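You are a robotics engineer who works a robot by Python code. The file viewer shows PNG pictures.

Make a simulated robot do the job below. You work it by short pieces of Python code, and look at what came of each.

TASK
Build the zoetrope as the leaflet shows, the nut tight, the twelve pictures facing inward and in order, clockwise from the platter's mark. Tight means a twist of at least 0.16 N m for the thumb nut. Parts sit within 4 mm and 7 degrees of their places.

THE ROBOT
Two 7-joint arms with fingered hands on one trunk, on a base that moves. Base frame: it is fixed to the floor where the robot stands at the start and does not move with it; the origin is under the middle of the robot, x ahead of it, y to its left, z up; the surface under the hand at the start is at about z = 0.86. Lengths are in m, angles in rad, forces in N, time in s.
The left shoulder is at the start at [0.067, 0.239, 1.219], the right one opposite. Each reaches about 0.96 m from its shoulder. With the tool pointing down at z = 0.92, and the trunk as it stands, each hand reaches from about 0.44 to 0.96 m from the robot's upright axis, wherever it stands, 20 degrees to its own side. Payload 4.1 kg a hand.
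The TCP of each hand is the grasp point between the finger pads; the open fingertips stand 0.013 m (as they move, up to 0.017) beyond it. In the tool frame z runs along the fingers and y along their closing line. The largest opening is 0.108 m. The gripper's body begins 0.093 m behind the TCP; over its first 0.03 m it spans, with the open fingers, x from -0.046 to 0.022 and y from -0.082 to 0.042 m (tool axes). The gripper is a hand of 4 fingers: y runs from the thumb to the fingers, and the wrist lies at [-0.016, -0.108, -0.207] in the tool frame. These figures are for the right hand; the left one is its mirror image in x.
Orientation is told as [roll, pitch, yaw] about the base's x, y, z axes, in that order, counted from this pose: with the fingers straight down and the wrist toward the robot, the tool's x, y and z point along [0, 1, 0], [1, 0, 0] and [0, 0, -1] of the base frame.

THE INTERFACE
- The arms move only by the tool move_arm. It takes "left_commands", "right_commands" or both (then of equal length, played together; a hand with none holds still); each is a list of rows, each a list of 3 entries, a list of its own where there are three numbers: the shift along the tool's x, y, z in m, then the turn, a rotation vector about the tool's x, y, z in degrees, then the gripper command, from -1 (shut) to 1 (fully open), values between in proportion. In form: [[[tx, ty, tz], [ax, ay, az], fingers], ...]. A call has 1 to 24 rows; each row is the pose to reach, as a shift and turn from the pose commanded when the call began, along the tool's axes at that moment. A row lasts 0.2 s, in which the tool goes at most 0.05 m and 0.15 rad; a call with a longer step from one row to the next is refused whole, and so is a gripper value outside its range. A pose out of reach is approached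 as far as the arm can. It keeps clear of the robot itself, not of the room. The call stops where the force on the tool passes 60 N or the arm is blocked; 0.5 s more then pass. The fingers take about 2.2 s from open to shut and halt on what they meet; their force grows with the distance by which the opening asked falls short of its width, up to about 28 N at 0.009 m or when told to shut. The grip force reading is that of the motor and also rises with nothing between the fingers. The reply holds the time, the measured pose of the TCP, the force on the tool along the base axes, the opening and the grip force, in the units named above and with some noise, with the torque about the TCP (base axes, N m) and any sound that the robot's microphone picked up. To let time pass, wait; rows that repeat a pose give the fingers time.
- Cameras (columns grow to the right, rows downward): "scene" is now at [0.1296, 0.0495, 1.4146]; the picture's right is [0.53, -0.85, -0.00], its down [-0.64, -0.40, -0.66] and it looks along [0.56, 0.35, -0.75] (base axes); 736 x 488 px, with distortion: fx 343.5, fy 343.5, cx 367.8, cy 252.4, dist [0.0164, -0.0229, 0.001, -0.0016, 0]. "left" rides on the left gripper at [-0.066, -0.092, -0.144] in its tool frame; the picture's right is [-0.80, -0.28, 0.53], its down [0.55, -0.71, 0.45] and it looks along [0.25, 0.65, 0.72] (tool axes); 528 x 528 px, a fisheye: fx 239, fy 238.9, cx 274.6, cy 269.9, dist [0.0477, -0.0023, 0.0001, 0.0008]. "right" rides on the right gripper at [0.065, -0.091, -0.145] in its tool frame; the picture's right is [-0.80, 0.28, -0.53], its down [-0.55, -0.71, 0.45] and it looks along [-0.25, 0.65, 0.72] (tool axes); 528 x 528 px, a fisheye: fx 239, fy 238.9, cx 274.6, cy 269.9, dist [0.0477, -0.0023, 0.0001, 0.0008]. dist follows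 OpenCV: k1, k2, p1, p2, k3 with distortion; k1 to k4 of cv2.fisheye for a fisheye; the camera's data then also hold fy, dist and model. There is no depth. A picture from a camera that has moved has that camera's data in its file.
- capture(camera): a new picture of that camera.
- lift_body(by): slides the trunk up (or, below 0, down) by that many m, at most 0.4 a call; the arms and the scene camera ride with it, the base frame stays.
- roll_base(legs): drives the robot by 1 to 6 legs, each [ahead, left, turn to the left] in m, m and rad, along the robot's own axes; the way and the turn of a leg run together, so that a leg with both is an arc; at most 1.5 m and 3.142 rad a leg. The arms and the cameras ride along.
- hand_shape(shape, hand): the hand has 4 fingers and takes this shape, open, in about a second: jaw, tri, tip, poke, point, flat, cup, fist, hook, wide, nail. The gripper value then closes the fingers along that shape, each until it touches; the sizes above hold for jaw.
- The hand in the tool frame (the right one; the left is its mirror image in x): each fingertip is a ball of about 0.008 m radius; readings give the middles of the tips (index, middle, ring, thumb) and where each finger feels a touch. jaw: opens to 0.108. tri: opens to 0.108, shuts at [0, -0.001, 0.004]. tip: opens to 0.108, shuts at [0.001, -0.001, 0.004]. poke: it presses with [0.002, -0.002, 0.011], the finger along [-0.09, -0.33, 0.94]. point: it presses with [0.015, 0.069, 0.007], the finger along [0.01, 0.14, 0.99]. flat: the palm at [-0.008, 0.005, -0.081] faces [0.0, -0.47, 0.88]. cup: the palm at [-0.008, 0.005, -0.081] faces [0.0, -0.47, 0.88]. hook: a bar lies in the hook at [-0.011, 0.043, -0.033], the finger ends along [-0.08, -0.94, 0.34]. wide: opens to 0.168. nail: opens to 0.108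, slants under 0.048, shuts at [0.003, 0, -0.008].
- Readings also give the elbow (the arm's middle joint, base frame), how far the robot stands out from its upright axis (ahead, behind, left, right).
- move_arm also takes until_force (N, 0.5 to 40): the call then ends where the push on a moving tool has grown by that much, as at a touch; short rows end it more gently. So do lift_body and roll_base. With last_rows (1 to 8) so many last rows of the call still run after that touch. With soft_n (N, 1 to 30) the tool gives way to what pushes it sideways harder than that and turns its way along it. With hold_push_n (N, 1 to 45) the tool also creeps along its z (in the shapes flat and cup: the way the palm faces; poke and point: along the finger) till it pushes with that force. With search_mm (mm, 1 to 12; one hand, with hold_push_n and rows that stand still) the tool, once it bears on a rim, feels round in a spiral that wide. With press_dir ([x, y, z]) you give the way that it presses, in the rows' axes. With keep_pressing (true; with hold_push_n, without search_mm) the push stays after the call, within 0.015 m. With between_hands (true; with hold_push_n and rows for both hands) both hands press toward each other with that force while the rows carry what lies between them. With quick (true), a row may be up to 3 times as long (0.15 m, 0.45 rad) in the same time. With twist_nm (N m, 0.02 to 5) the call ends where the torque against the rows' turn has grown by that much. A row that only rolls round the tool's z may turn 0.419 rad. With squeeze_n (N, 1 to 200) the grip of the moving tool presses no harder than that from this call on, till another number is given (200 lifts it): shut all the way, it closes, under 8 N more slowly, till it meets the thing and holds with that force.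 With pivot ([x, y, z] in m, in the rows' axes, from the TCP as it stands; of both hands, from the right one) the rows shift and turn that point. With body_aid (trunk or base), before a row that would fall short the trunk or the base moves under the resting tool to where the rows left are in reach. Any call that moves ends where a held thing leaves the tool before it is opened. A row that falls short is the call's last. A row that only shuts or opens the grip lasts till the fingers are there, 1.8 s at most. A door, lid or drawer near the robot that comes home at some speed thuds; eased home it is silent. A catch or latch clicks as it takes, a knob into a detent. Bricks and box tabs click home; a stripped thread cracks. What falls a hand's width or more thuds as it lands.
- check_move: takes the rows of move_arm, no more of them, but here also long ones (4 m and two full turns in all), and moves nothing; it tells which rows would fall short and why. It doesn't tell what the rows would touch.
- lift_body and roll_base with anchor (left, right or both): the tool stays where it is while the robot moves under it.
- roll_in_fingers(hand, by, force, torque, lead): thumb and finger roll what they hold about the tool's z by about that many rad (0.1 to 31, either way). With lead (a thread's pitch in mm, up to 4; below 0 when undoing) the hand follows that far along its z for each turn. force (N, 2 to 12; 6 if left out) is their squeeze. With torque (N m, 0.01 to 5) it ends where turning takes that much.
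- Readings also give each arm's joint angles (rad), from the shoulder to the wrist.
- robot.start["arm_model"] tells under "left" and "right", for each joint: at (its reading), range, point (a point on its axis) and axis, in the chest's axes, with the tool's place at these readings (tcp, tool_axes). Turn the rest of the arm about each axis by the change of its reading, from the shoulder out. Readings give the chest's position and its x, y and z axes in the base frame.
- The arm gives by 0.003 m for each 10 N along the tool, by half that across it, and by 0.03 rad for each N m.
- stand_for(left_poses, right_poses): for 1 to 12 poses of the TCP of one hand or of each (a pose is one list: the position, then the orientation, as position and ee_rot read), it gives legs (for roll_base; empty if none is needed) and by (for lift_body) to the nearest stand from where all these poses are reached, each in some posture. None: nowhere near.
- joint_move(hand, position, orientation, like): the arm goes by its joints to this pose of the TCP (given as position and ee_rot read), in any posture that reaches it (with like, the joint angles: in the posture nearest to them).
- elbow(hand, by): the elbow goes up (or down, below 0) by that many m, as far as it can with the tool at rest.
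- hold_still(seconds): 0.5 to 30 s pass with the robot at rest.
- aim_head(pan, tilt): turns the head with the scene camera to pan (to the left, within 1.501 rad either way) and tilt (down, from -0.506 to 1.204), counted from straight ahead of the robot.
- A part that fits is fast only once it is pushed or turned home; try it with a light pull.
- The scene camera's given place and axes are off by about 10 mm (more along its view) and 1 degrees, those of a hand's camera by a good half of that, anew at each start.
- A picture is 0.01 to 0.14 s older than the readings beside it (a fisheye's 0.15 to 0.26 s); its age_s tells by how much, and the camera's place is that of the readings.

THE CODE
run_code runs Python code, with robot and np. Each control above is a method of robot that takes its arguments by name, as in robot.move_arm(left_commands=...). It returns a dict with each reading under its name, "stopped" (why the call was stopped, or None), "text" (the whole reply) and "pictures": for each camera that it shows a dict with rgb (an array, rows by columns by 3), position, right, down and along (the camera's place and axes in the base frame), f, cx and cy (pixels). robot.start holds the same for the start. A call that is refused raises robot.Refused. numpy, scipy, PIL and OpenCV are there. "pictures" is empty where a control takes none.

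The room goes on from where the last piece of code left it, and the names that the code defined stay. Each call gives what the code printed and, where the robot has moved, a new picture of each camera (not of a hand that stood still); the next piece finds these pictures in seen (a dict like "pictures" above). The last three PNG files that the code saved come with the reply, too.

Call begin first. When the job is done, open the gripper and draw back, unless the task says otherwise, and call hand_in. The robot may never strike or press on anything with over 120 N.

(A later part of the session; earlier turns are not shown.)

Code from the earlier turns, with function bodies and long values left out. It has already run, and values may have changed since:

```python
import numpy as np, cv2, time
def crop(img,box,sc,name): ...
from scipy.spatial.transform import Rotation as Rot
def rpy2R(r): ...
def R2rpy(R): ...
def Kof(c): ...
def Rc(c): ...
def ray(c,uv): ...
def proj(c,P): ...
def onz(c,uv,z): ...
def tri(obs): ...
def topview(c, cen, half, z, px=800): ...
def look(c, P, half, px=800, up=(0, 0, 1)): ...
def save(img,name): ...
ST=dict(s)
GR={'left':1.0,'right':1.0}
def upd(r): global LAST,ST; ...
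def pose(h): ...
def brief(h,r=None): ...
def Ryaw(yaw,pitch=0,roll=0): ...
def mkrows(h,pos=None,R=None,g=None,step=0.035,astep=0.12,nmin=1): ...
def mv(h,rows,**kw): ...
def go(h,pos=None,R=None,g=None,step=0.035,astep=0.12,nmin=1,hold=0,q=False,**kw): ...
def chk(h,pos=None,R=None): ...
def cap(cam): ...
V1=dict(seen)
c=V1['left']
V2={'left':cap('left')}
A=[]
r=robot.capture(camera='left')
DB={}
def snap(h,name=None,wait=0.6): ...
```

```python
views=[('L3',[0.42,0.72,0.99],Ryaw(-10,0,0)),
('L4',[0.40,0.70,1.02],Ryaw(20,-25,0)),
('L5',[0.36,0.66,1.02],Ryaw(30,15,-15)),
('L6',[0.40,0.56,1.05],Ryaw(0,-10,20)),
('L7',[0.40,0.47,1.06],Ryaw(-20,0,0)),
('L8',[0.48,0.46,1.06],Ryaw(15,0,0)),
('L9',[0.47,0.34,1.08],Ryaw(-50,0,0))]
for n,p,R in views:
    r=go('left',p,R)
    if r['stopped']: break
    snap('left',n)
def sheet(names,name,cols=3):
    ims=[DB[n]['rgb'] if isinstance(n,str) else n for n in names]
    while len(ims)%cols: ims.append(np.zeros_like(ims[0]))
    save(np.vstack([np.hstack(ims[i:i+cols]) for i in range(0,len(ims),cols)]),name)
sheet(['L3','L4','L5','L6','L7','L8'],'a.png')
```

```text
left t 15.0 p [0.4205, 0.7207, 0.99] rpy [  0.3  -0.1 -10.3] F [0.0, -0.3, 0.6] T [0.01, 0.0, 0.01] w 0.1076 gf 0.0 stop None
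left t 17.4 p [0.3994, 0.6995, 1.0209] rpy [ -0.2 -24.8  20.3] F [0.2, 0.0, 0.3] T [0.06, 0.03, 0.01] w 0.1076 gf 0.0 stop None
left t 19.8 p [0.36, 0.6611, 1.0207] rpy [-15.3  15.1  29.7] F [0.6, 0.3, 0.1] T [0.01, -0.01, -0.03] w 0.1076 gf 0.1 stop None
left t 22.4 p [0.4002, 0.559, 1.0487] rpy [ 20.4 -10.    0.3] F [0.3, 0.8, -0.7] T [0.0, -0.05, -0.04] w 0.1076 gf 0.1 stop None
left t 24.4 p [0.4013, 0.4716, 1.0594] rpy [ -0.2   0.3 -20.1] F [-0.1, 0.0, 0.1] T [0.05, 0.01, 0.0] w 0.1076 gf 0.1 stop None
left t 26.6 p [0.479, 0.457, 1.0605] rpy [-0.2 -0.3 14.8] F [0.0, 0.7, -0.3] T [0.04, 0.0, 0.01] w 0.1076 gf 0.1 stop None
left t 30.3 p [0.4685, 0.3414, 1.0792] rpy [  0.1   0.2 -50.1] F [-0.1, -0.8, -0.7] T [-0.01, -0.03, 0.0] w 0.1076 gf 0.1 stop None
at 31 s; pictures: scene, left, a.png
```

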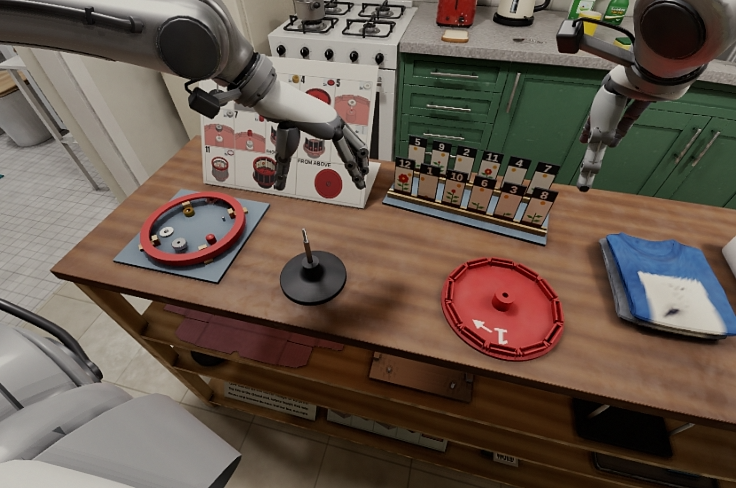

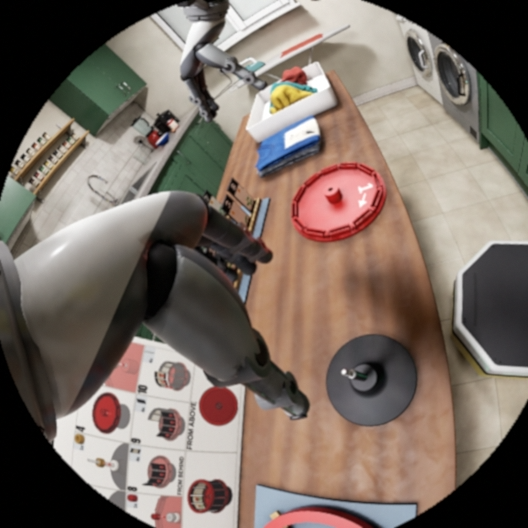

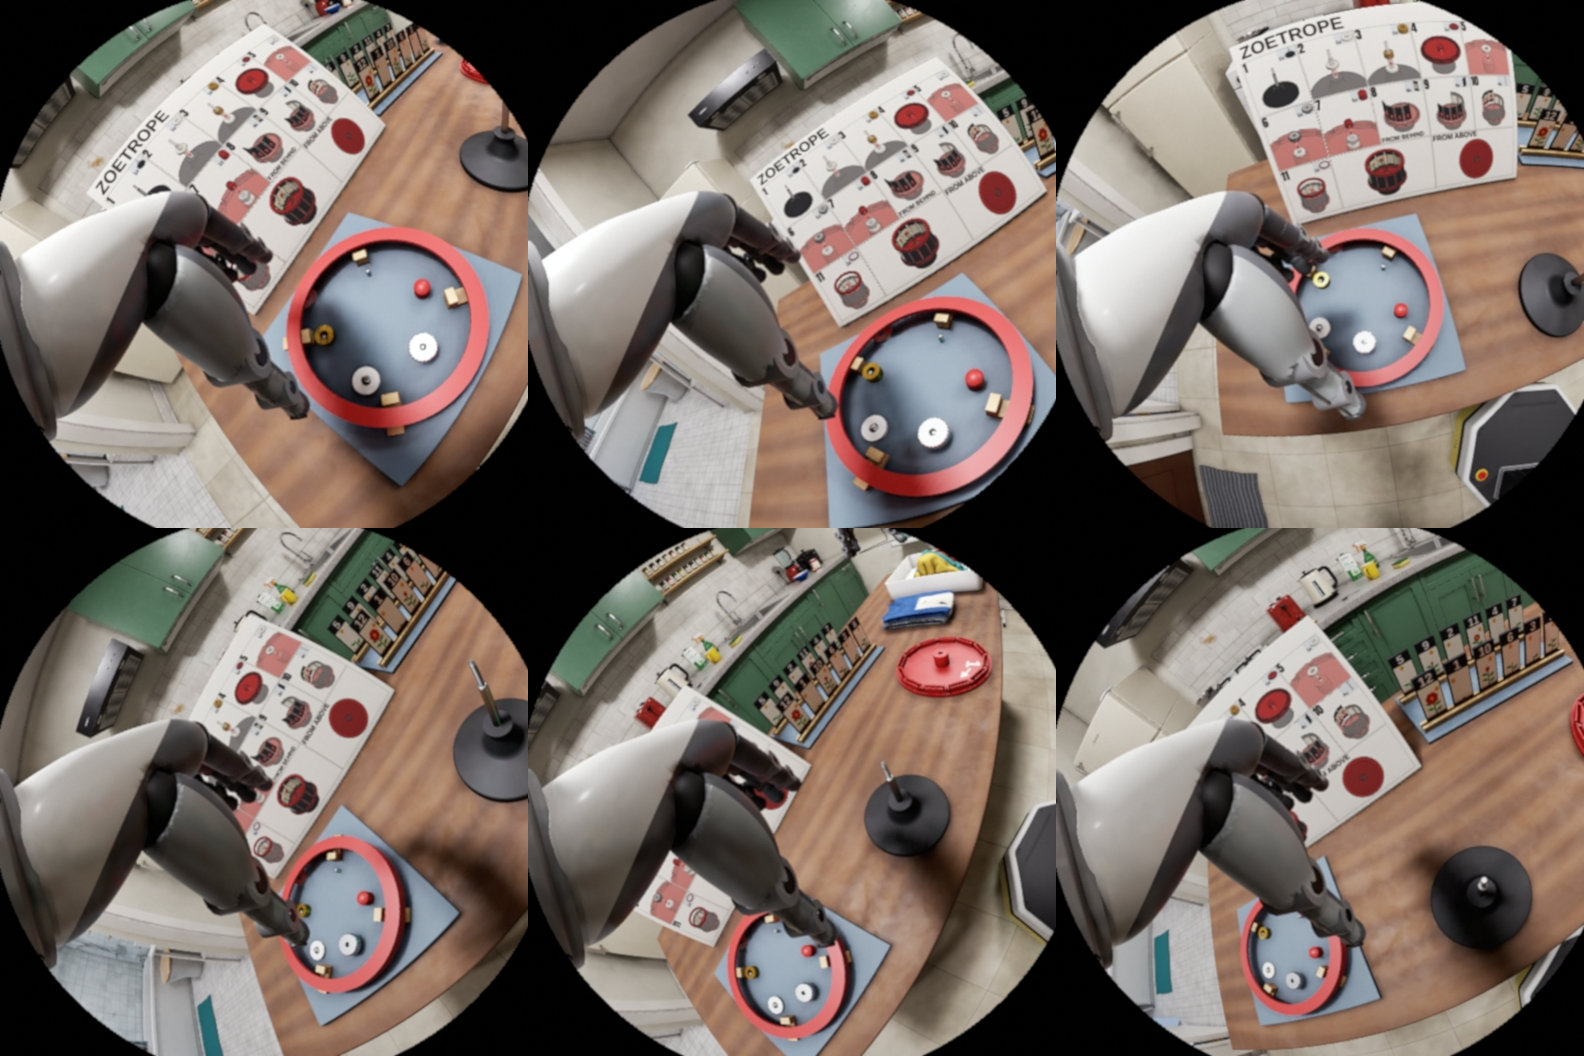

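```python
go('left',[0.38,0.62,1.08],Ryaw(0))
snap('right','R0')
views=[('R1',[0.62,-0.07,0.99],Ryaw(10,0,0)),
('R2',[0.70,0.00,1.05],Ryaw(-15,0,0)),
('R3',[0.68,0.10,1.05],Ryaw(25,-20,0)),
('R4',[0.56,0.08,1.03],Ryaw(65,0,0)),
('R5',[0.52,0.25,1.06],Ryaw(40,0,0)),
('R6',[0.68,0.20,1.06],Ryaw(10,10,-15)),
('R7',[0.55,0.22,1.0],Ryaw(15,-25,10)),
('R8',[0.55,-0.08,1.0],Ryaw(30,0,15))]
for n,p,R in views:
    r=go('right',p,R)
    if r['stopped']: break
    snap('right',n)
sheet(['R1','R2','R3','R4','R5','R6'],'a.png')
```

```text
left t 33.9 p [0.3821, 0.6201, 1.082] rpy [0.2 0.  0.2] F [-0.4, -0.9, 0.3] T [0.02, 0.01, 0.02] w 0.1076 gf 0.1 stop None
right t 36.7 p [0.6209, -0.0713, 0.9908] rpy [-0.2 -0.2  9.9] F [-0.3, -0.7, 0.3] T [-0.01, -0.05, 0.0] w 0.1079 gf 0.0 stop None
right t 38.6 p [0.6981, -0.0021, 1.0514] rpy [ -0.1   0.5 -15.2] F [0.0, -0.1, -0.3] T [0.02, 0.0, 0.0] w 0.1079 gf 0.2 stop None
right t 41.1 p [0.6784, 0.0988, 1.0488] rpy [  0.  -20.2  25.3] F [0.1, -1.1, 0.4] T [-0.02, -0.02, -0.03] w 0.1079 gf 0.1 stop None
right t 44.0 p [0.5609, 0.0819, 1.0296] rpy [-0.3  0.2 64.5] F [0.8, 0.9, 0.3] T [0.02, 0.02, 0.03] w 0.1079 gf 0.1 stop None
right t 46.8 p [0.5158, 0.2522, 1.061] rpy [-0.2  0.1 40.6] F [-1.1, 0.3, -0.6] T [-0.02, -0.02, 0.03] w 0.1079 gf 0.1 stop None
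right t 48.9 p [0.6814, 0.1988, 1.0605] rpy [-14.9  10.6  10. ] F [0.4, 1.1, 1.2] T [-0.01, 0.01, 0.0] w 0.1079 gf 0.1 stop None
right t 52.0 p [0.5501, 0.2199, 0.9999] rpy [  9.8 -25.   14.7] F [0.5, 0.0, 0.6] T [0.02, -0.06, 0.03] w 0.1079 gf 0.1 stop None
right t 55.7 p [0.5478, -0.0837, 0.9947] rpy [15.1  0.  30. ] F [-1.0, -0.4, -0.4] T [-0.05, -0.02, -0.01] w 0.1079 gf 0.0 stop None
at 56 s; pictures: scene, right, left, a.png
```

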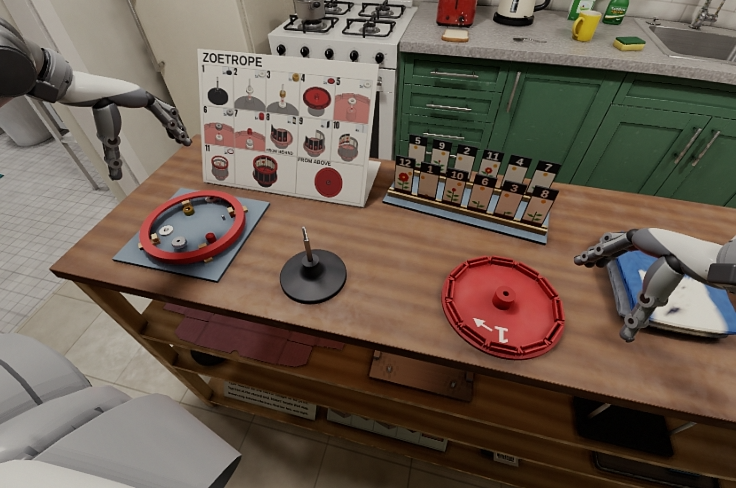

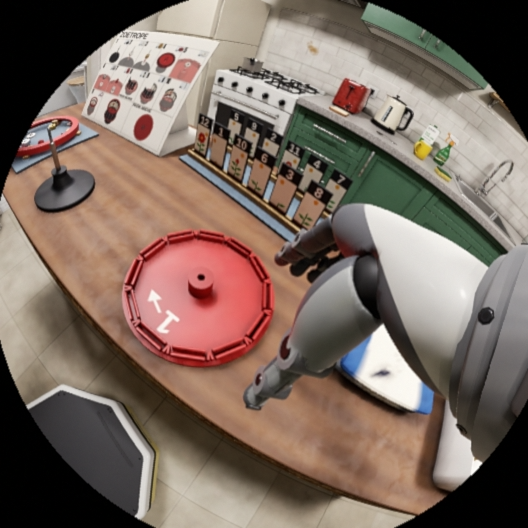

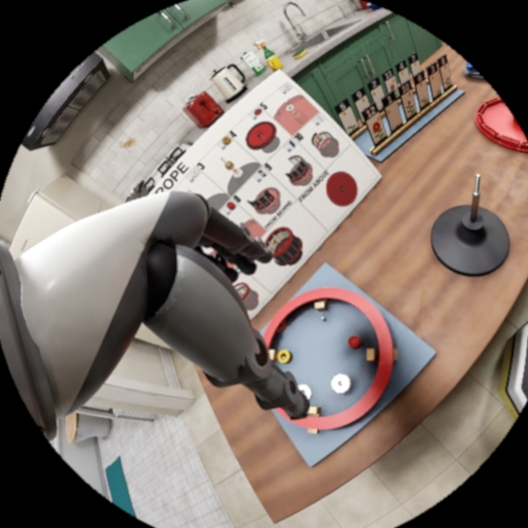

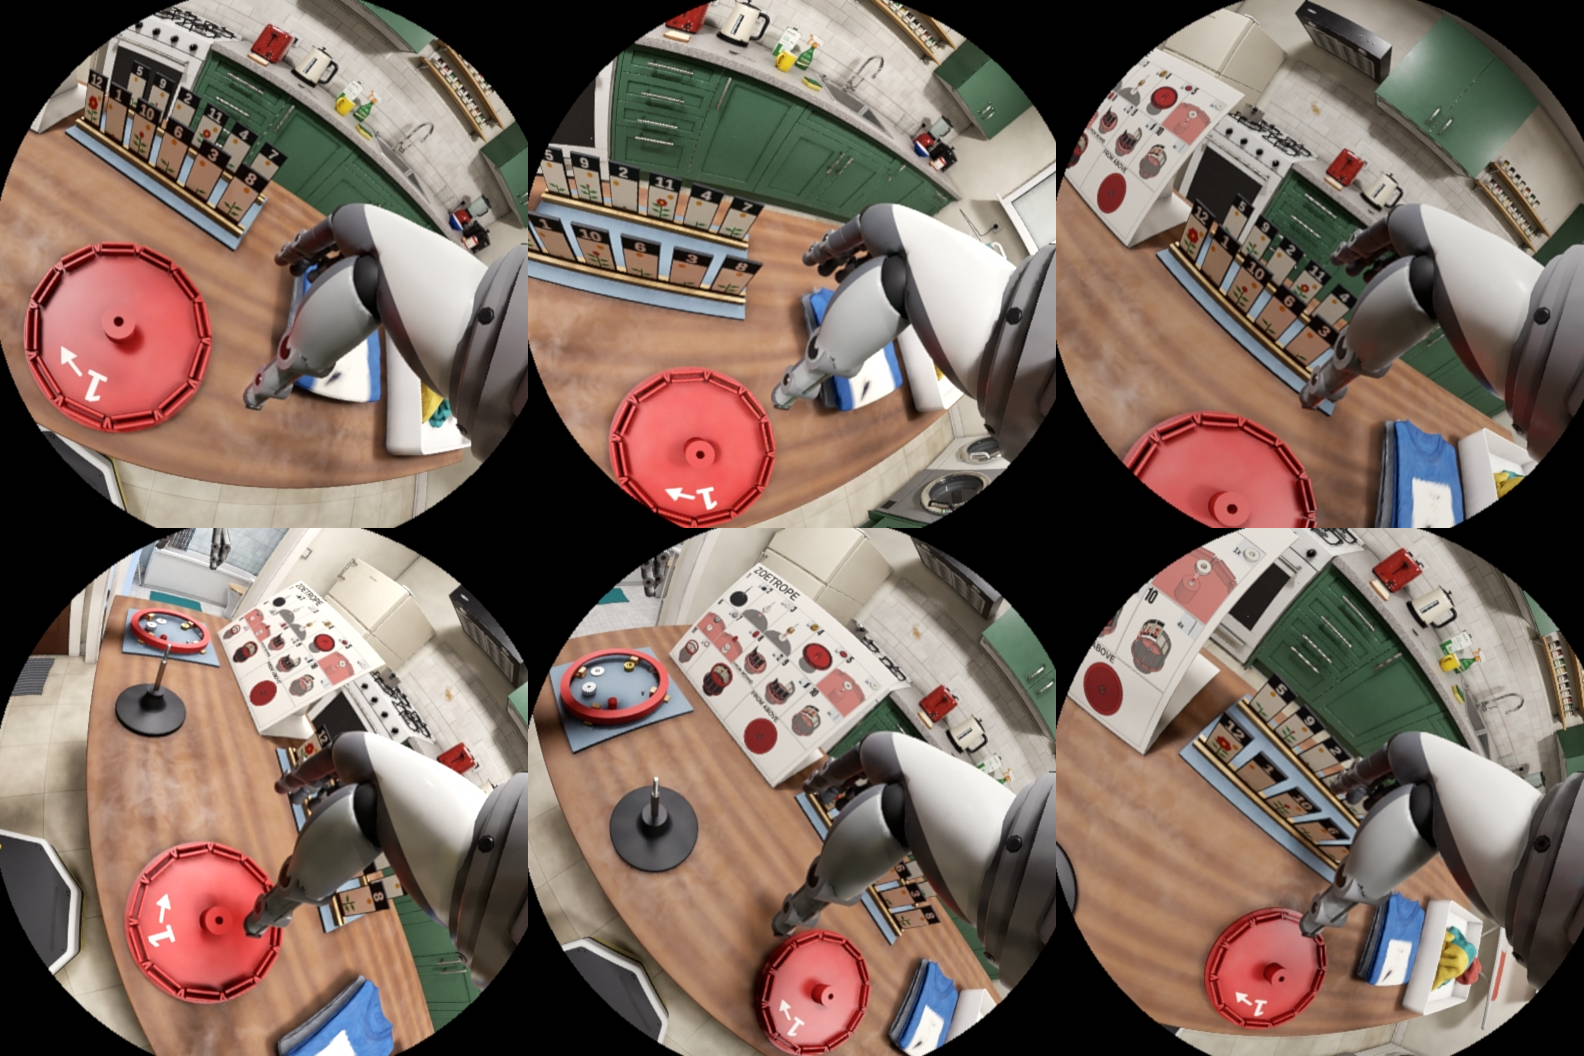

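```python
from scipy.optimize import least_squares
snap('scene','S0')
sift=cv2.SIFT_create(contrastThreshold=0.02)
def hmask(h):
    m=np.zeros((528,528),np.uint8)
    if h=='left':
        cv2.circle(m,(274,270),283,255,-1)
        cv2.fillPoly(m,[np.array([(0,220),(180,178),(280,245),(265,300),(320,400),(305,432),(200,385),(150,345),(70,430),(0,500)])],0)
    else:
        cv2.circle(m,(274,270),283,255,-1)
        cv2.fillPoly(m,[np.array([(528,230),(350,190),(268,250),(285,305),(232,400),(255,425),(350,370),(385,345),(470,470),(528,470)])],0)
    return m
FE={}
def feats(n):
    c=DB[n]; g=cv2.cvtColor(c['rgb'],cv2.COLOR_RGB2GRAY)
    m=hmask(c['hand']) if c['hand']!='scene' else np.full(g.shape,255,np.uint8)
    g2=cv2.resize(g,None,fx=2,fy=2,interpolation=cv2.INTER_CUBIC); m2=cv2.resize(m,None,fx=2,fy=2,interpolation=cv2.INTER_NEAREST)
    kp,de=sift.detectAndCompute(g2,m2)
    k=[i for i,p in enumerate(kp) if p.size<24]
    uv=np.array([kp[i].pt for i in k]); uv=(uv-0.25+0.5)/2-0.5
    de=de[k]; de=np.sqrt(de/de.sum(1)[:,None]).astype(np.float32)
    FE[n]=(uv,de)
names=list(DB)
for n in names: feats(n)
print({n:len(FE[n][0]) for n in names})
def match(a,b,ca,cb,tol):
    ua,da=FE[a];ub,db=FE[b]
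    D=np.sqrt(np.maximum(2-2*da@db.T,0))
    ra=ray(ca,ua);rb=ray(cb,ub);t=cb['position']-ca['position'];t=t/np.linalg.norm(t)
    na=np.cross(t,ra);na/=np.linalg.norm(na,axis=1)[:,None]
    E=np.abs(na@rb.T)
    D2=np.where(E<tol*2.5,D,9)
    j=D2.argmin(1);d1=D2[np.arange(len(j)),j];d2=np.partition(D2,1,axis=1)[:,1]
    ok=(d1<0.75*d2)&(d1<0.42)&(D2.argmin(0)[j]==np.arange(len(j)))&(E[np.arange(len(j)),j]<tol)
    return [(i,j[i]) for i in np.nonzero(ok)[0]]
def tracks(cams,tol):
    par={}
    def find(x):
        while par.setdefault(x,x)!=x: x=par[x]
        return x
    ns=list(cams)
    for i,a in enumerate(ns):
        for b in ns[i+1:]:
            for u,v in match(a,b,cams[a],cams[b],tol): par[find((a,u))]=find((b,v))
    T={}
    for x in list(par): T.setdefault(find(x),[]).append(x)
    return [t for t in T.values() if len(t)>=3 and len(set(a for a,_ in t))==len(t)]
t0=time.time();TR=tracks(DB,0.04);print(len(TR),np.mean([len(t) for t in TR]),time.time()-t0)
```

```text
{'L0': 1437, 'L1': 1085, 'L2': 1098, 'L3': 1320, 'L4': 1255, 'L5': 1255, 'L6': 1183, 'L7': 1462, 'L8': 1315, 'L9': 1428, 'R0': 2811, 'R1': 2539, 'R2': 2745, 'R3': 2108, 'R4': 2322, 'R5': 2293, 'R6': 2580, 'R7': 1899, 'R8': 2475, 'S0': 7581}
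2025 4.705679012345679 27.373119592666626
at 57 s; pictures: scene
```

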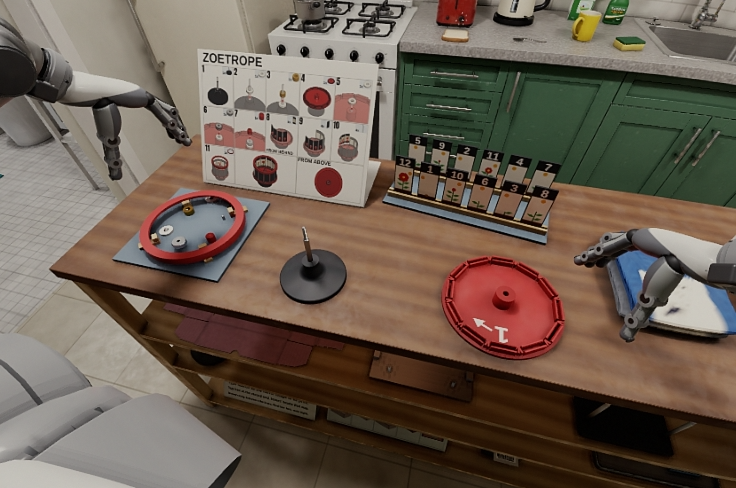

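```python
CAL={'left':np.zeros(6),'right':np.zeros(6),'scene':np.zeros(6)}
def fix(c,cal=None):
    if 'raw' in c: c=c['raw']
    x=(cal or CAL)[c['hand']]; R=Rc(c); d=dict(c); d['raw']=c
    d['position']=c['position']+R@x[:3]; R2=R@Rot.from_rotvec(x[3:]).as_matrix()
    d['right'],d['down'],d['along']=R2.T
    return d
def setup(TR):
    ci=[];ti=[];dl=[]
    loc={n:ray(DB[n],FE[n][0])@Rc(DB[n]) for n in names}
    for k,t in enumerate(TR):
        for a,u in t: ci.append(names.index(a));ti.append(k);dl.append(loc[a][u])
    return np.array(ci),np.array(ti),np.array(dl)
def resid(x,ci,ti,dl,w=None,full=False):
    cal={'left':x[:6],'right':x[6:12],'scene':x[12:18]}
    cs=[fix(DB[n],cal) for n in names]
    P=np.array([c['position'] for c in cs])[ci];RR=np.array([Rc(c) for c in cs])[ci]
    d=np.einsum('nij,nj->ni',RR,dl); M=np.eye(3)-d[:,:,None]*d[:,None,:]
    ww=np.ones(len(ci)) if w is None else w
    dist=np.ones(len(ci))
    for it in range(2):
        W=(ww/dist**2)[:,None,None]*M
        A=np.zeros((ti.max()+1,3,3));b=np.zeros((ti.max()+1,3))
        np.add.at(A,ti,W);np.add.at(b,ti,np.einsum('nij,nj->ni',W,P))
        X=np.linalg.solve(A+1e-9*np.eye(3),b[...,None])[...,0]
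        v=X[ti]-P;dist=np.maximum(np.linalg.norm(v,axis=1),0.05)
    e=(v/dist[:,None]-d)*239
    return (e,X) if full else e.ravel()
def fit(TR,x):
    for thr in [10,4,2,1.3,1.0]:
        ci,ti,dl=setup(TR);e,X=resid(x,ci,ti,dl,full=True);en=np.linalg.norm(e,axis=1)
        mx=np.zeros(len(TR));np.maximum.at(mx,ti,en)
        T2=[t for t,m in zip(TR,mx) if m<thr]
        ci,ti,dl=setup(T2)
        f=lambda x:np.r_[resid(x,ci,ti,dl),x/np.tile([.005]*3+[.01]*3,3)*0.3]
        o=least_squares(f,x,loss='soft_l1',f_scale=0.4,x_scale=0.01);x=o.x
        e,X=resid(x,ci,ti,dl,full=True)
        print(thr,len(T2),len(ci),'rms',np.sqrt((e**2).sum(1).mean()).round(3))
    print(np.round(x.reshape(3,6)*1000,2)); print('sd',np.round(np.sqrt(np.diag(np.linalg.inv(o.jac.T@o.jac))).reshape(3,6)*300,2))
    return x,T2,X,e,ci
x,T2,X,e,ci=fit(TR,np.zeros(18))
CAL={'left':x[:6],'right':x[6:12],'scene':x[12:18]}
TR=tracks({n:fix(DB[n]) for n in names},0.008)
x,T2,X,e,ci=fit(TR,x)
CAL={'left':x[:6],'right':x[6:12],'scene':x[12:18]}
for i,n in enumerate(names): print(n,(ci==i).sum(),np.round(e[ci==i].mean(0),2),np.sqrt((e[ci==i]**2).sum(1).mean()).round(2))
```

```text
10 1707 8044 rms 1.056
4 1641 7809 rms 0.606
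2 1584 7557 rms 0.512
1.3 1500 7073 rms 0.464
1.0 1355 6154 rms 0.423
[[-1.5   3.73 12.95  3.49  3.79  2.53]
 [ 2.8  -0.04 -3.26 -4.28 -1.7  13.37]
 [ 2.28 -4.21 16.5   0.74  4.98 18.74]]
sd [[0.07 0.07 0.06 0.13 0.15 0.1 ]
 [0.09 0.09 0.07 0.14 0.13 0.12]
 [0.37 0.38 0.28 0.46 0.41 0.24]]
10 2045 9660 rms 0.858
4 2007 9519 rms 0.589
2 1952 9228 rms 0.515
1.3 1849 8643 rms 0.467
1.0 1675 7558 rms 0.426
[[-1.57  3.68 12.88  3.68  3.94  2.53]
 [ 2.91  0.01 -3.27 -4.18 -1.68 13.46]
 [ 2.62 -4.03 16.51  1.04  4.66 18.69]]
sd [[0.07 0.06 0.06 0.12 0.13 0.09]
 [0.08 0.08 0.06 0.13 0.12 0.1 ]
 [0.32 0.32 0.23 0.39 0.35 0.21]]
L0 330 [ 0.12 -0.19  0.03] 0.42
L1 61 [-0.02 -0.13 -0.03] 0.41
L2 248 [0.13 0.1  0.19] 0.44
L3 313 [-0.09 -0.26 -0.07] 0.48
L4 348 [-0.04  0.18 -0.02] 0.37
L5 343 [-0.17  0.04 -0.25] 0.47
L6 304 [ 0.03 -0.21  0.24] 0.53
L7 301 [-0.15 -0.03 -0.2 ] 0.48
L8 315 [-0.    0.27  0.02] 0.52
L9 292 [0.   0.02 0.14] 0.39
R0 507 [0.1  0.12 0.24] 0.48
R1 492 [-0.06  0.03 -0.15] 0.37
R2 438 [-0.05 -0.01 -0.03] 0.34
R3 515 [ 0.05 -0.07 -0.11] 0.38
R4 371 [ 0.35 -0.1   0.16] 0.56
R5 517 [-0.13  0.08  0.05] 0.44
R6 359 [ 0.01 -0.03 -0.07] 0.35
R7 485 [-0.02  0.01  0.15] 0.39
R8 490 [-0.07  0.03 -0.24] 0.42
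S0 529 [ 0.    0.   -0.01] 0.29
at 57 s; pictures: none, as the robot has not moved
```

```python
C={n:fix(DB[n]) for n in names}
def circ(cen,r,n=72,R=np.eye(3)):
    a=np.linspace(0,2*np.pi,n+1);return np.array(cen)+np.c_[r*np.cos(a),r*np.sin(a),0*a]@R.T
def drawl(v,P,col=(0,255,0),th=1):
    uv=proj(v,np.array(P,float).reshape(-1,3)); cv2.polylines(v['rgb'],[np.round(uv*16).astype(np.int32)],False,col,th,cv2.LINE_AA,4)
def drawp(v,P,col=(0,255,0),r=3):
    uv=proj(v,np.array(P,float)); cv2.circle(v['rgb'],tuple(np.round(uv*16).astype(int).tolist()),int(r*16),col,1,cv2.LINE_AA,4)
def drawtips(v,c,col=(0,255,0)):
    for t in c['tips']:
        P=c['tp']+c['tR']@t; drawp(v,P,col,0.008*v['f']/np.linalg.norm(P-v['position']))
ims=[]
for n in ['L9','R1']:
    c=C[n]
    for k in [0,3]:
        v=look(c,c['tp']+c['tR']@c['tips'][k],0.04,500,up=-c['down']);drawtips(v,c);ims.append(v['rgb'])
sheet(ims,'a.png',2)
m=(X[:,2]<0.875)&(X[:,2]>0.84)&(X[:,0]<1.0)
print(np.histogram(X[m,2],bins=np.arange(0.845,0.876,0.001)))
```

```text
(array([ 0,  0,  0,  0,  0,  0,  0,  1,  2,  2,  3,  4,  6,  4,  7, 10,  6,  7,  4,  0,  4,  8, 11,  7,  2,  5,  7,  2,  3,  2,  0]), array([0.845, 0.846, 0.847, 0.848, 0.849, 0.85 , 0.851, 0.852, 0.853, 0.854, 0.855, 0.856, 0.857, 0.858, 0.859, 0.86 , 0.861, 0.862, 0.863, 0.864, 0.865,
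       0.866, 0.867, 0.868, 0.869, 0.87 , 0.871, 0.872, 0.873, 0.874, 0.875, 0.876]))
at 57 s; pictures: a.png
```

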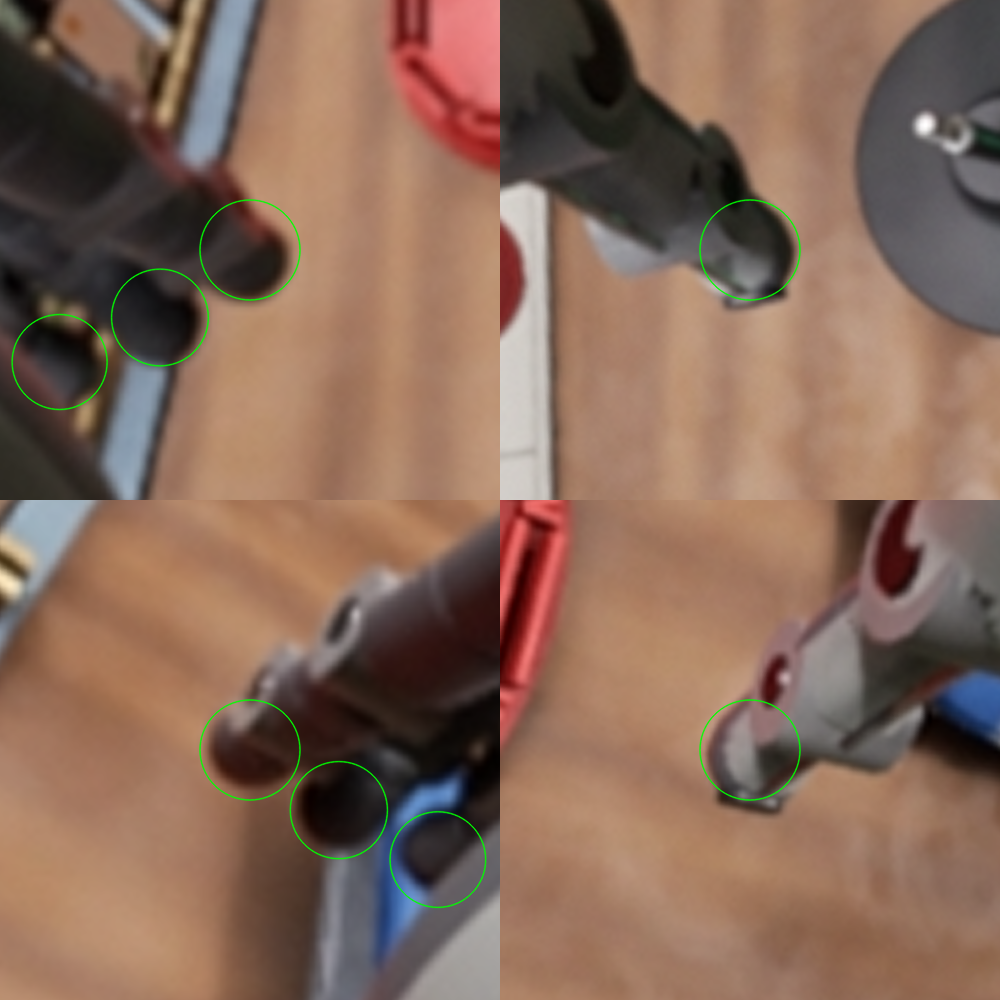

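```python
def grid(v,step=50):
    im=v['rgb']
    for i in range(0,im.shape[0],step):
        cv2.line(im,(0,i),(6,i),(255,255,0),1); cv2.putText(im,str(i),(7,i+4),0,0.3,(255,255,0),1)
        cv2.line(im,(i,0),(i,6),(255,255,0),1); cv2.putText(im,str(i),(i-8,16),0,0.3,(255,255,0),1)
VV={}
for n in ['L6','L7','R4','R5','R7','L9']:
    VV[n]=look(C[n],[0.43,0.363,0.935],0.09,500)
sheet([VV[n]['rgb'] for n in VV],'a.png')
```

```text
at 57 s; pictures: a.png
```

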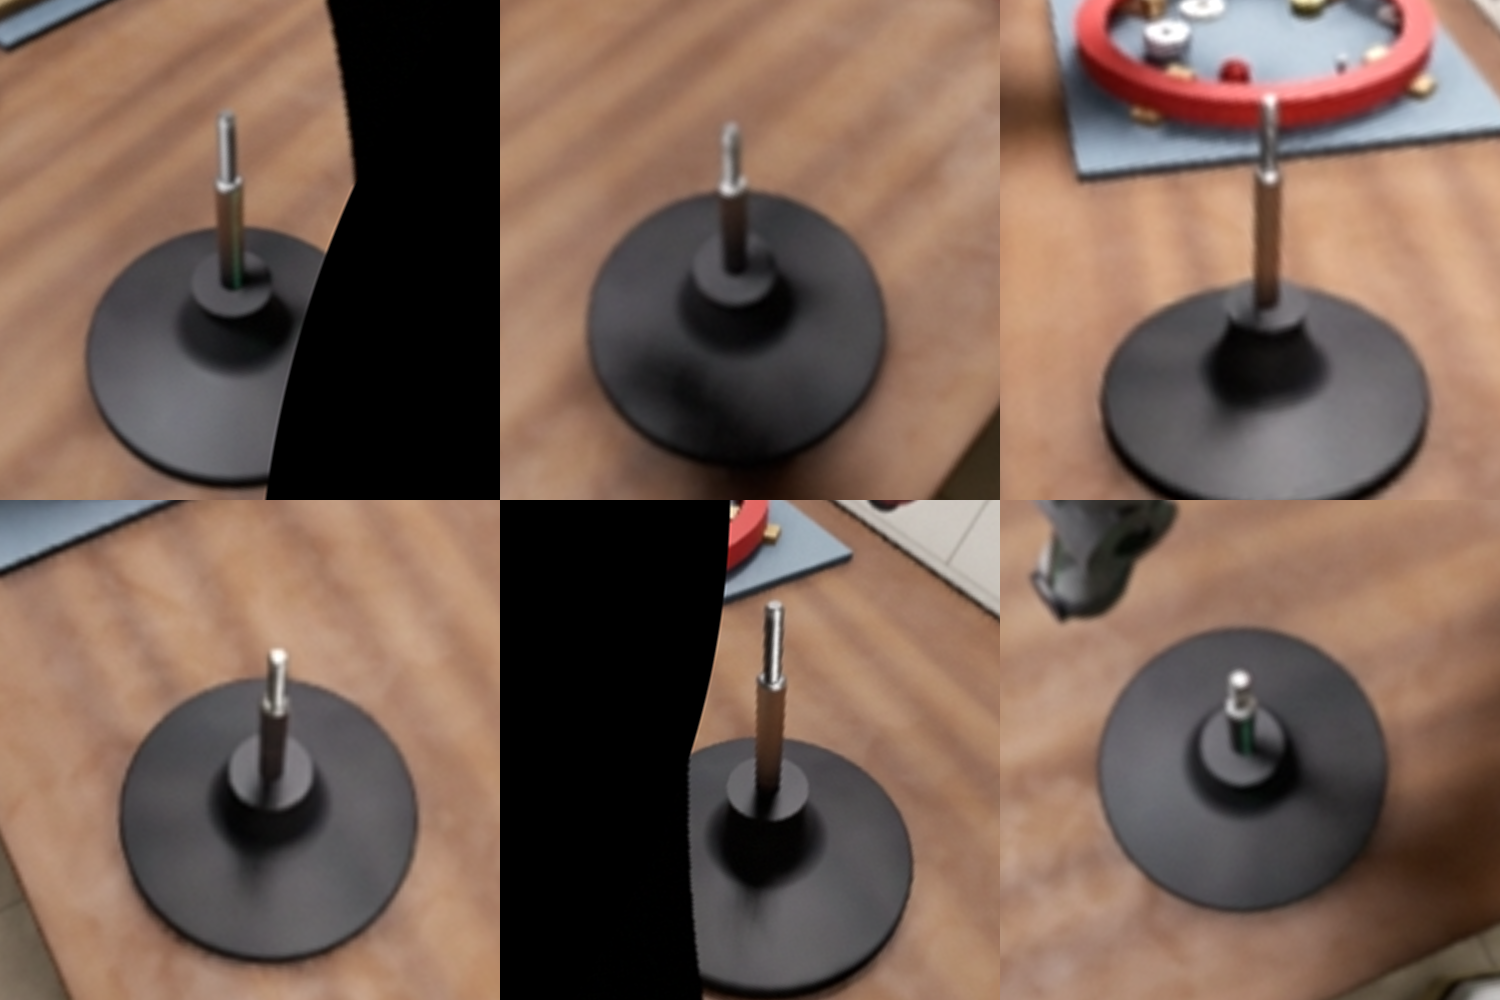

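```python
def trisheet(VV,pts,cols=3):
    ks=list(VV); px=VV[ks[0]]['rgb'].shape[0]; obs=[]
    for u,v in pts:
        i=int(v//px)*cols+int(u//px); obs.append((VV[ks[i]],np.array([u%px,v%px],float)))
    P,e=tri(obs); print(P,[x.tolist() for x in e]); return P
trisheet(VV,[(226,117),(730,128),(1270,100),(278,657),(774,607),(1240,680)])
trisheet(VV,[(229,186),(732,187),(1268,177),(275,706),(771,683),(1240,706)])
trisheet(VV,[(232,284),(734,268),(1267,306),(271,774),(768,790),(1242,745)])
VV={}
for n in ['L1','L2','L3','L4','R5','L7']:
    VV[n]=look(C[n],[0.395,0.66,0.875],0.13,600,up=(0.6,0,1))
sheet([VV[n]['rgb'] for n in VV],'a.png')
```

```text
[0.438  0.365  0.9943] [[2.6, -5.6], [-0.2, 6.0], [4.1, 2.1], [-3.4, -1.0], [0.5, -1.4], [-0.1, -0.4]]
[0.4379 0.3649 0.9642] [[1.9, -3.9], [-0.0, 3.7], [4.7, 2.2], [-3.2, -2.7], [0.4, -0.7], [1.1, 1.5]]
[0.4381 0.3646 0.9076] [[2.2, -1.8], [1.0, 3.7], [4.4, 1.5], [-2.0, -2.7], [0.3, -1.3], [1.4, -0.2]]
at 57 s; pictures: a.png
```

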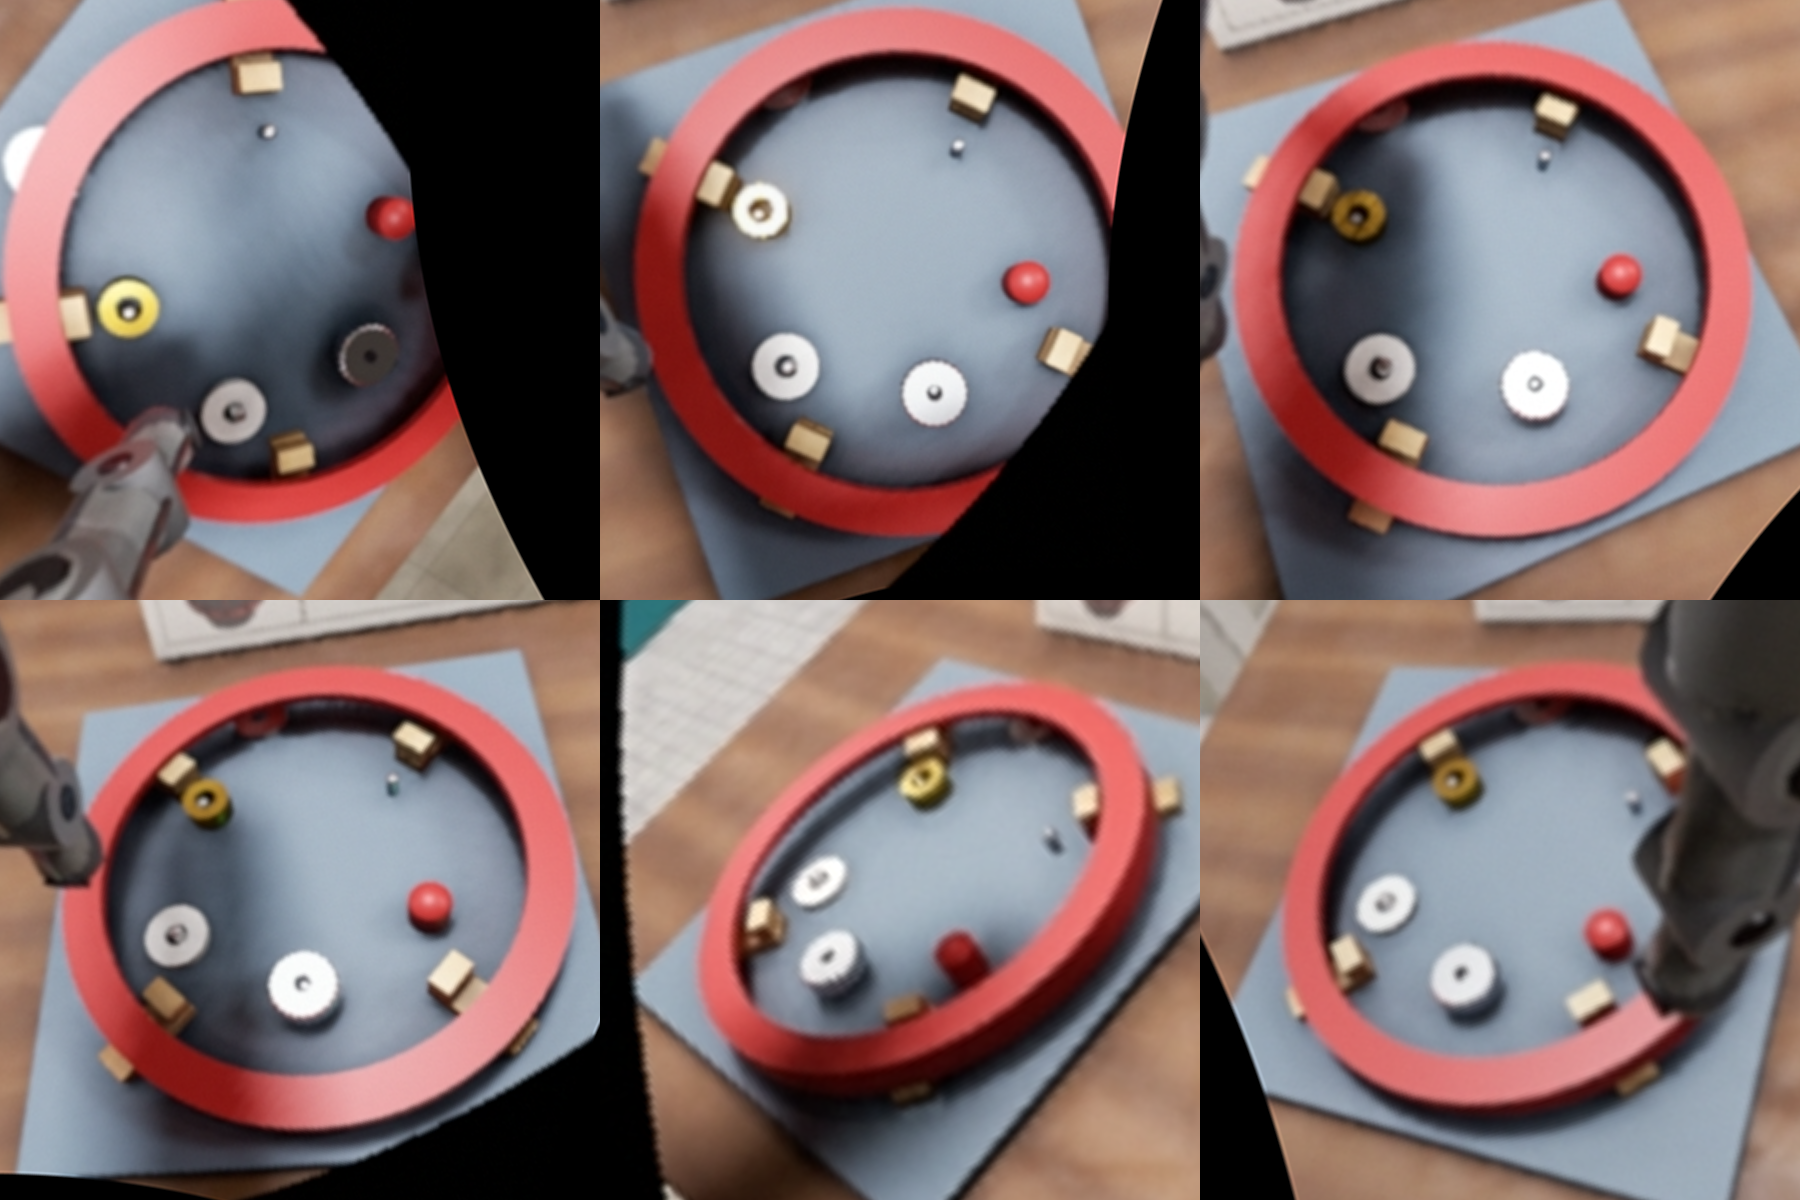

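```python
print('spacer');trisheet(VV,[(128,308),(760,209),(1358,215),(204,801),(923,777),(1453,779)])
print('washerA');trisheet(VV,[(233,411),(785,367),(1379,369),(177,936),(819,881),(1386,903)])
print('nut');trisheet(VV,[(370,356),(934,393),(1534,383),(303,984),(828,956),(1461,972)])
print('cap');trisheet(VV,[(1027,282),(1619,274),(430,903),(957,948),(1607,930)])
print('pin');trisheet(VV,[(269,132),(958,146),(1544,157),(393,779),(1050,834),(1632,797)])
print('post1');trisheet(VV,[(259,77),(974,96),(1556,110),(415,740),(1086,799)])
print('post2');trisheet(VV,[(74,314),(716,184),(1317,187),(178,770),(924,741),(1440,745)])
print('post3');trisheet(VV,[(293,458),(808,442),(1404,441),(165,1000),(759,913),(1346,953)])
print('post4');trisheet(VV,[(1064,351),(1661,337),(452,972),(904,1006),(1590,999)])
from scipy.ndimage import map_coordinates,gaussian_filter
def edgepts(c,cen,r,band=0.003,n=90,chan=None,sign=0,R=np.eye(3),minG=6,arc=None):
    # radial edge search near a circle; returns pixels
    img=c['rgb'].astype(float)
    g=img.mean(2) if chan is None else img@np.array(chan,float)
    a=np.linspace(0,2*np.pi,n,endpoint=False) if arc is None else np.radians(np.linspace(arc[0],arc[1],n))
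    u=np.c_[np.cos(a),np.sin(a),0*a]@R.T; ts=np.linspace(-band,band,41); out=[]
    m=hmask(c['hand']) if c.get('hand') in('left','right') and not c.get('nomask') else None
    for ui in u:
        uv=proj(c,np.array(cen)+(r+ts)[:,None]*ui)
        if uv.min()<2 or uv[:,0].max()>g.shape[1]-3 or uv[:,1].max()>g.shape[0]-3: continue
        if m is not None and m[uv[:,1].astype(int),uv[:,0].astype(int)].min()==0: continue
        p=map_coordinates(g,[uv[:,1],uv[:,0]],order=1); L=np.linalg.norm(uv[-1]-uv[0])/40
        d=np.gradient(gaussian_filter(p,0.5/L,mode='nearest'))/L; d=np.abs(d) if sign==0 else d*sign
        k=d.argmax()
        if k<2 or k>38 or d[k]<minG: continue
        o=0.5*(d[k-1]-d[k+1])/(d[k-1]-2*d[k]+d[k+1]-1e-9)
        out.append(uv[k]+o*(uv[k+1]-uv[k-1])/2)
    return np.array(out)
def fitcirc(cams,cen,r,band=0.003,fixz=False,fixr=False,its=3,**kw):
    x=np.r_[cen,r].astype(float); free=[0,1]+([] if fixz else [2])+([] if fixr else [3])
    for it in range(its):
        E=[(c,edgepts(c,x[:3],x[3],band if it==0 else band*0.7,**kw)) for c in cams];E=[(c,ray(c,e)) for c,e in E if len(e)>2]
        def f(y):
            z=x.copy();z[free]=y;o=[]
            for c,d in E:
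                P=c['position']+d*((z[2]-c['position'][2])/d[:,2])[:,None];o.append((np.linalg.norm(P[:,:2]-z[:2],axis=1)-z[3])*1000)
            return np.concatenate(o)
        o=least_squares(f,x[free],loss='cauchy',f_scale=0.4,x_scale=0.001);x[free]=o.x
    print('circ',x,'n',len(o.fun),'med',np.median(np.abs(o.fun)).round(2));return x
RED=[1,-0.5,-0.5]
L=[C[n] for n in ['L0','L1','L2','L3','L4','L5']]
xi=fitcirc([C[n] for n in ['L0','L1','L2','L3']],[0.396,0.662,0.893],0.089,0.008,chan=RED,sign=1)
xo=fitcirc([C[n] for n in ['L0','L1','L2','L3']],[0.396,0.662,0.893],0.108,0.008,chan=RED,sign=-1)
```

```text
spacer
[0.4365 0.7185 0.8784] [[-0.0, -0.3], [-2.3, -1.4], [1.7, 0.3], [-0.9, -2.1], [-1.5, 1.2], [1.1, 1.9]]
washerA
[0.3691 0.7118 0.8716] [[0.9, 0.3], [-1.4, -3.3], [2.8, -0.3], [-2.9, -0.5], [-0.3, 0.1], [-0.3, 2.3]]
nut
[0.3565 0.6483 0.8835] [[0.8, -0.8], [-2.1, -2.7], [3.1, 0.5], [-2.7, -1.4], [-0.9, -0.1], [-0.3, 2.5]]
cap
[0.4016 0.6061 0.8802] [[-1.6, -3.2], [3.4, -0.3], [-2.2, -1.3], [-1.4, 2.5], [-1.1, 1.1]]
pin
[0.4613 0.6329 0.877 ] [[0.6, -1.6], [-2.0, -3.0], [2.5, -0.3], [-2.0, 0.7], [-1.2, -0.5], [-0.2, 2.8]]
post1
[0.4801 0.6265 0.8842] [[2.6, -0.7], [-2.4, -3.5], [2.0, 1.6], [-2.6, -1.3], [-0.0, 2.6]]
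post2
[0.4478 0.7346 0.8836] [[-0.1, -0.7], [-1.6, -4.5], [2.5, 1.5], [-1.3, -0.7], [-1.3, 0.8], [-0.6, 1.6]]
post3
[0.3386 0.7018 0.8841] [[2.9, -0.8], [-3.0, -2.3], [1.4, -1.5], [-4.0, -2.4], [-1.1, 1.9], [1.0, 2.5]]
post4
[0.3721 0.5932 0.8847] [[-2.2, -3.4], [4.2, -1.2], [-2.5, -0.2], [-1.4, 1.2], [-1.3, 2.0]]
circ [0.4073 0.6602 0.8883 0.0885] n 273 med 0.53
circ [0.4072 0.6602 0.8913 0.1064] n 242 med 0.44
at 57 s; pictures: none, as the robot has not moved
```

```python
Ls=[C[n] for n in ['L1','L2','L3','L4']]
print('washerA');fitcirc(Ls,[0.3691,0.7118,0.8716],0.014,0.003,sign=-1)
print('hole');fitcirc(Ls,[0.3691,0.7118,0.8716],0.005,0.002,sign=1,fixz=True)
print('spacer');fitcirc(Ls[:2],[0.4365,0.7185,0.8784],0.012,0.003,fixz=True)
print('nut');fitcirc(Ls[1:],[0.3565,0.6483,0.8835],0.014,0.003,sign=-1,fixz=True)
print('cap');fitcirc(Ls[1:3],[0.4016,0.6061,0.8802],0.009,0.003,chan=RED,sign=-1,fixz=True)
print('washerB');fitcirc([C['L1']],[0.501,0.706,0.8716],0.014,0.006,sign=-1,fixz=True,fixr=True,arc=(-20,80),chan=[0,0,1])
def grip(h,g,n=1,**kw):
    r=mv(h,[[[0,0,0],[0,0,0],float(g)]]*n,**kw); return r
ims=[]
for sh in ['tip','nail']:
    upd(robot.hand_shape(shape=sh,hand='left'));GR['left']=1
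    for g in [0,-0.3,-0.5,-0.8,-1]:
        r=grip('left',g,2); print(sh,g,r['left_gripper_width'],r['left_gripper_force'],r['left_fingertips'])
        if g in(-0.3,-1):
            c=fix(snap('left',wait=0.5));ims.append(look(c,c['tp'],0.06,500,up=-c['down'])['rgb'])
            cs=fix(snap('scene',wait=0));ims.append(look(cs,c['tp']+[0,0,0.03],0.1,500)['rgb'])
sheet(ims,'a.png',4)
```

```text
washerA
circ [0.3691 0.7115 0.8721 0.0145] n 337 med 0.55
hole
circ [0.3689 0.7116 0.8716 0.0049] n 343 med 0.47
spacer
circ [0.4359 0.7183 0.8784 0.0113] n 180 med 0.33
nut
circ [0.3561 0.6476 0.8835 0.0134] n 270 med 0.49
cap
circ [0.4015 0.6065 0.8802 0.0091] n 180 med 0.46
washerB
circ [0.4957 0.7105 0.8716 0.014 ] n 90 med 0.06
tip 0 0.0538 0.0 [[-0.0004, 0.0336, 0.0038], [0.01, -0.0046, -0.0509], [0.0276, -0.0079, -0.0602], [0.0032, -0.0348, 0.0026]]
tip -0.3 0.036 0.1 [[0.0005, 0.0262, 0.0044], [0.01, -0.0046, -0.0509], [0.0276, -0.0079, -0.0602], [0.002, -0.0267, 0.0031]]
tip -0.5 0.028 0.0 [[-0.0001, 0.0205, 0.0043], [0.01, -0.0046, -0.0509], [0.0276, -0.0079, -0.0602], [0.0015, -0.0219, 0.0026]]
tip -0.8 0.0104 0.2 [[-0.0008, 0.0114, 0.0036], [0.01, -0.0046, -0.0509], [0.0276, -0.0079, -0.0602], [-0.0005, -0.0136, 0.0029]]
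tip -1 0.0 28.2 [[-0.0025, 0.0046, 0.0036], [0.0098, -0.0041, -0.0562], [0.0272, -0.0078, -0.0629], [-0.0018, -0.0039, 0.0027]]
nail 0 0.0535 0.1 [[-0.0004, 0.0333, -0.0055], [0.009, -0.0047, -0.051], [0.0271, -0.0077, -0.0591], [0.0023, -0.0345, -0.0058]]
nail -0.3 0.0385 0.1 [[-0.0011, 0.0264, -0.0084], [0.009, -0.0047, -0.051], [0.0271, -0.0077, -0.0591], [0.0017, -0.0272, -0.0095]]
nail -0.5 0.0271 0.0 [[-0.0017, 0.0216, -0.0072], [0.009, -0.0047, -0.051], [0.0264, -0.0081, -0.0593], [-0.0003, -0.0228, -0.0083]]
nail -0.8 0.0104 0.0 [[-0.0035, 0.0131, -0.0072], [0.009, -0.0047, -0.051], [0.0273, -0.0075, -0.0595], [-0.001, -0.0134, -0.0092]]
nail -1 0.0003 28.2 [[-0.0042, 0.0039, -0.0079], [0.0085, -0.0037, -0.056], [0.0268, -0.0074, -0.064], [-0.0036, -0.0052, -0.0097]]
at 75 s; pictures: scene, left, a.png
```

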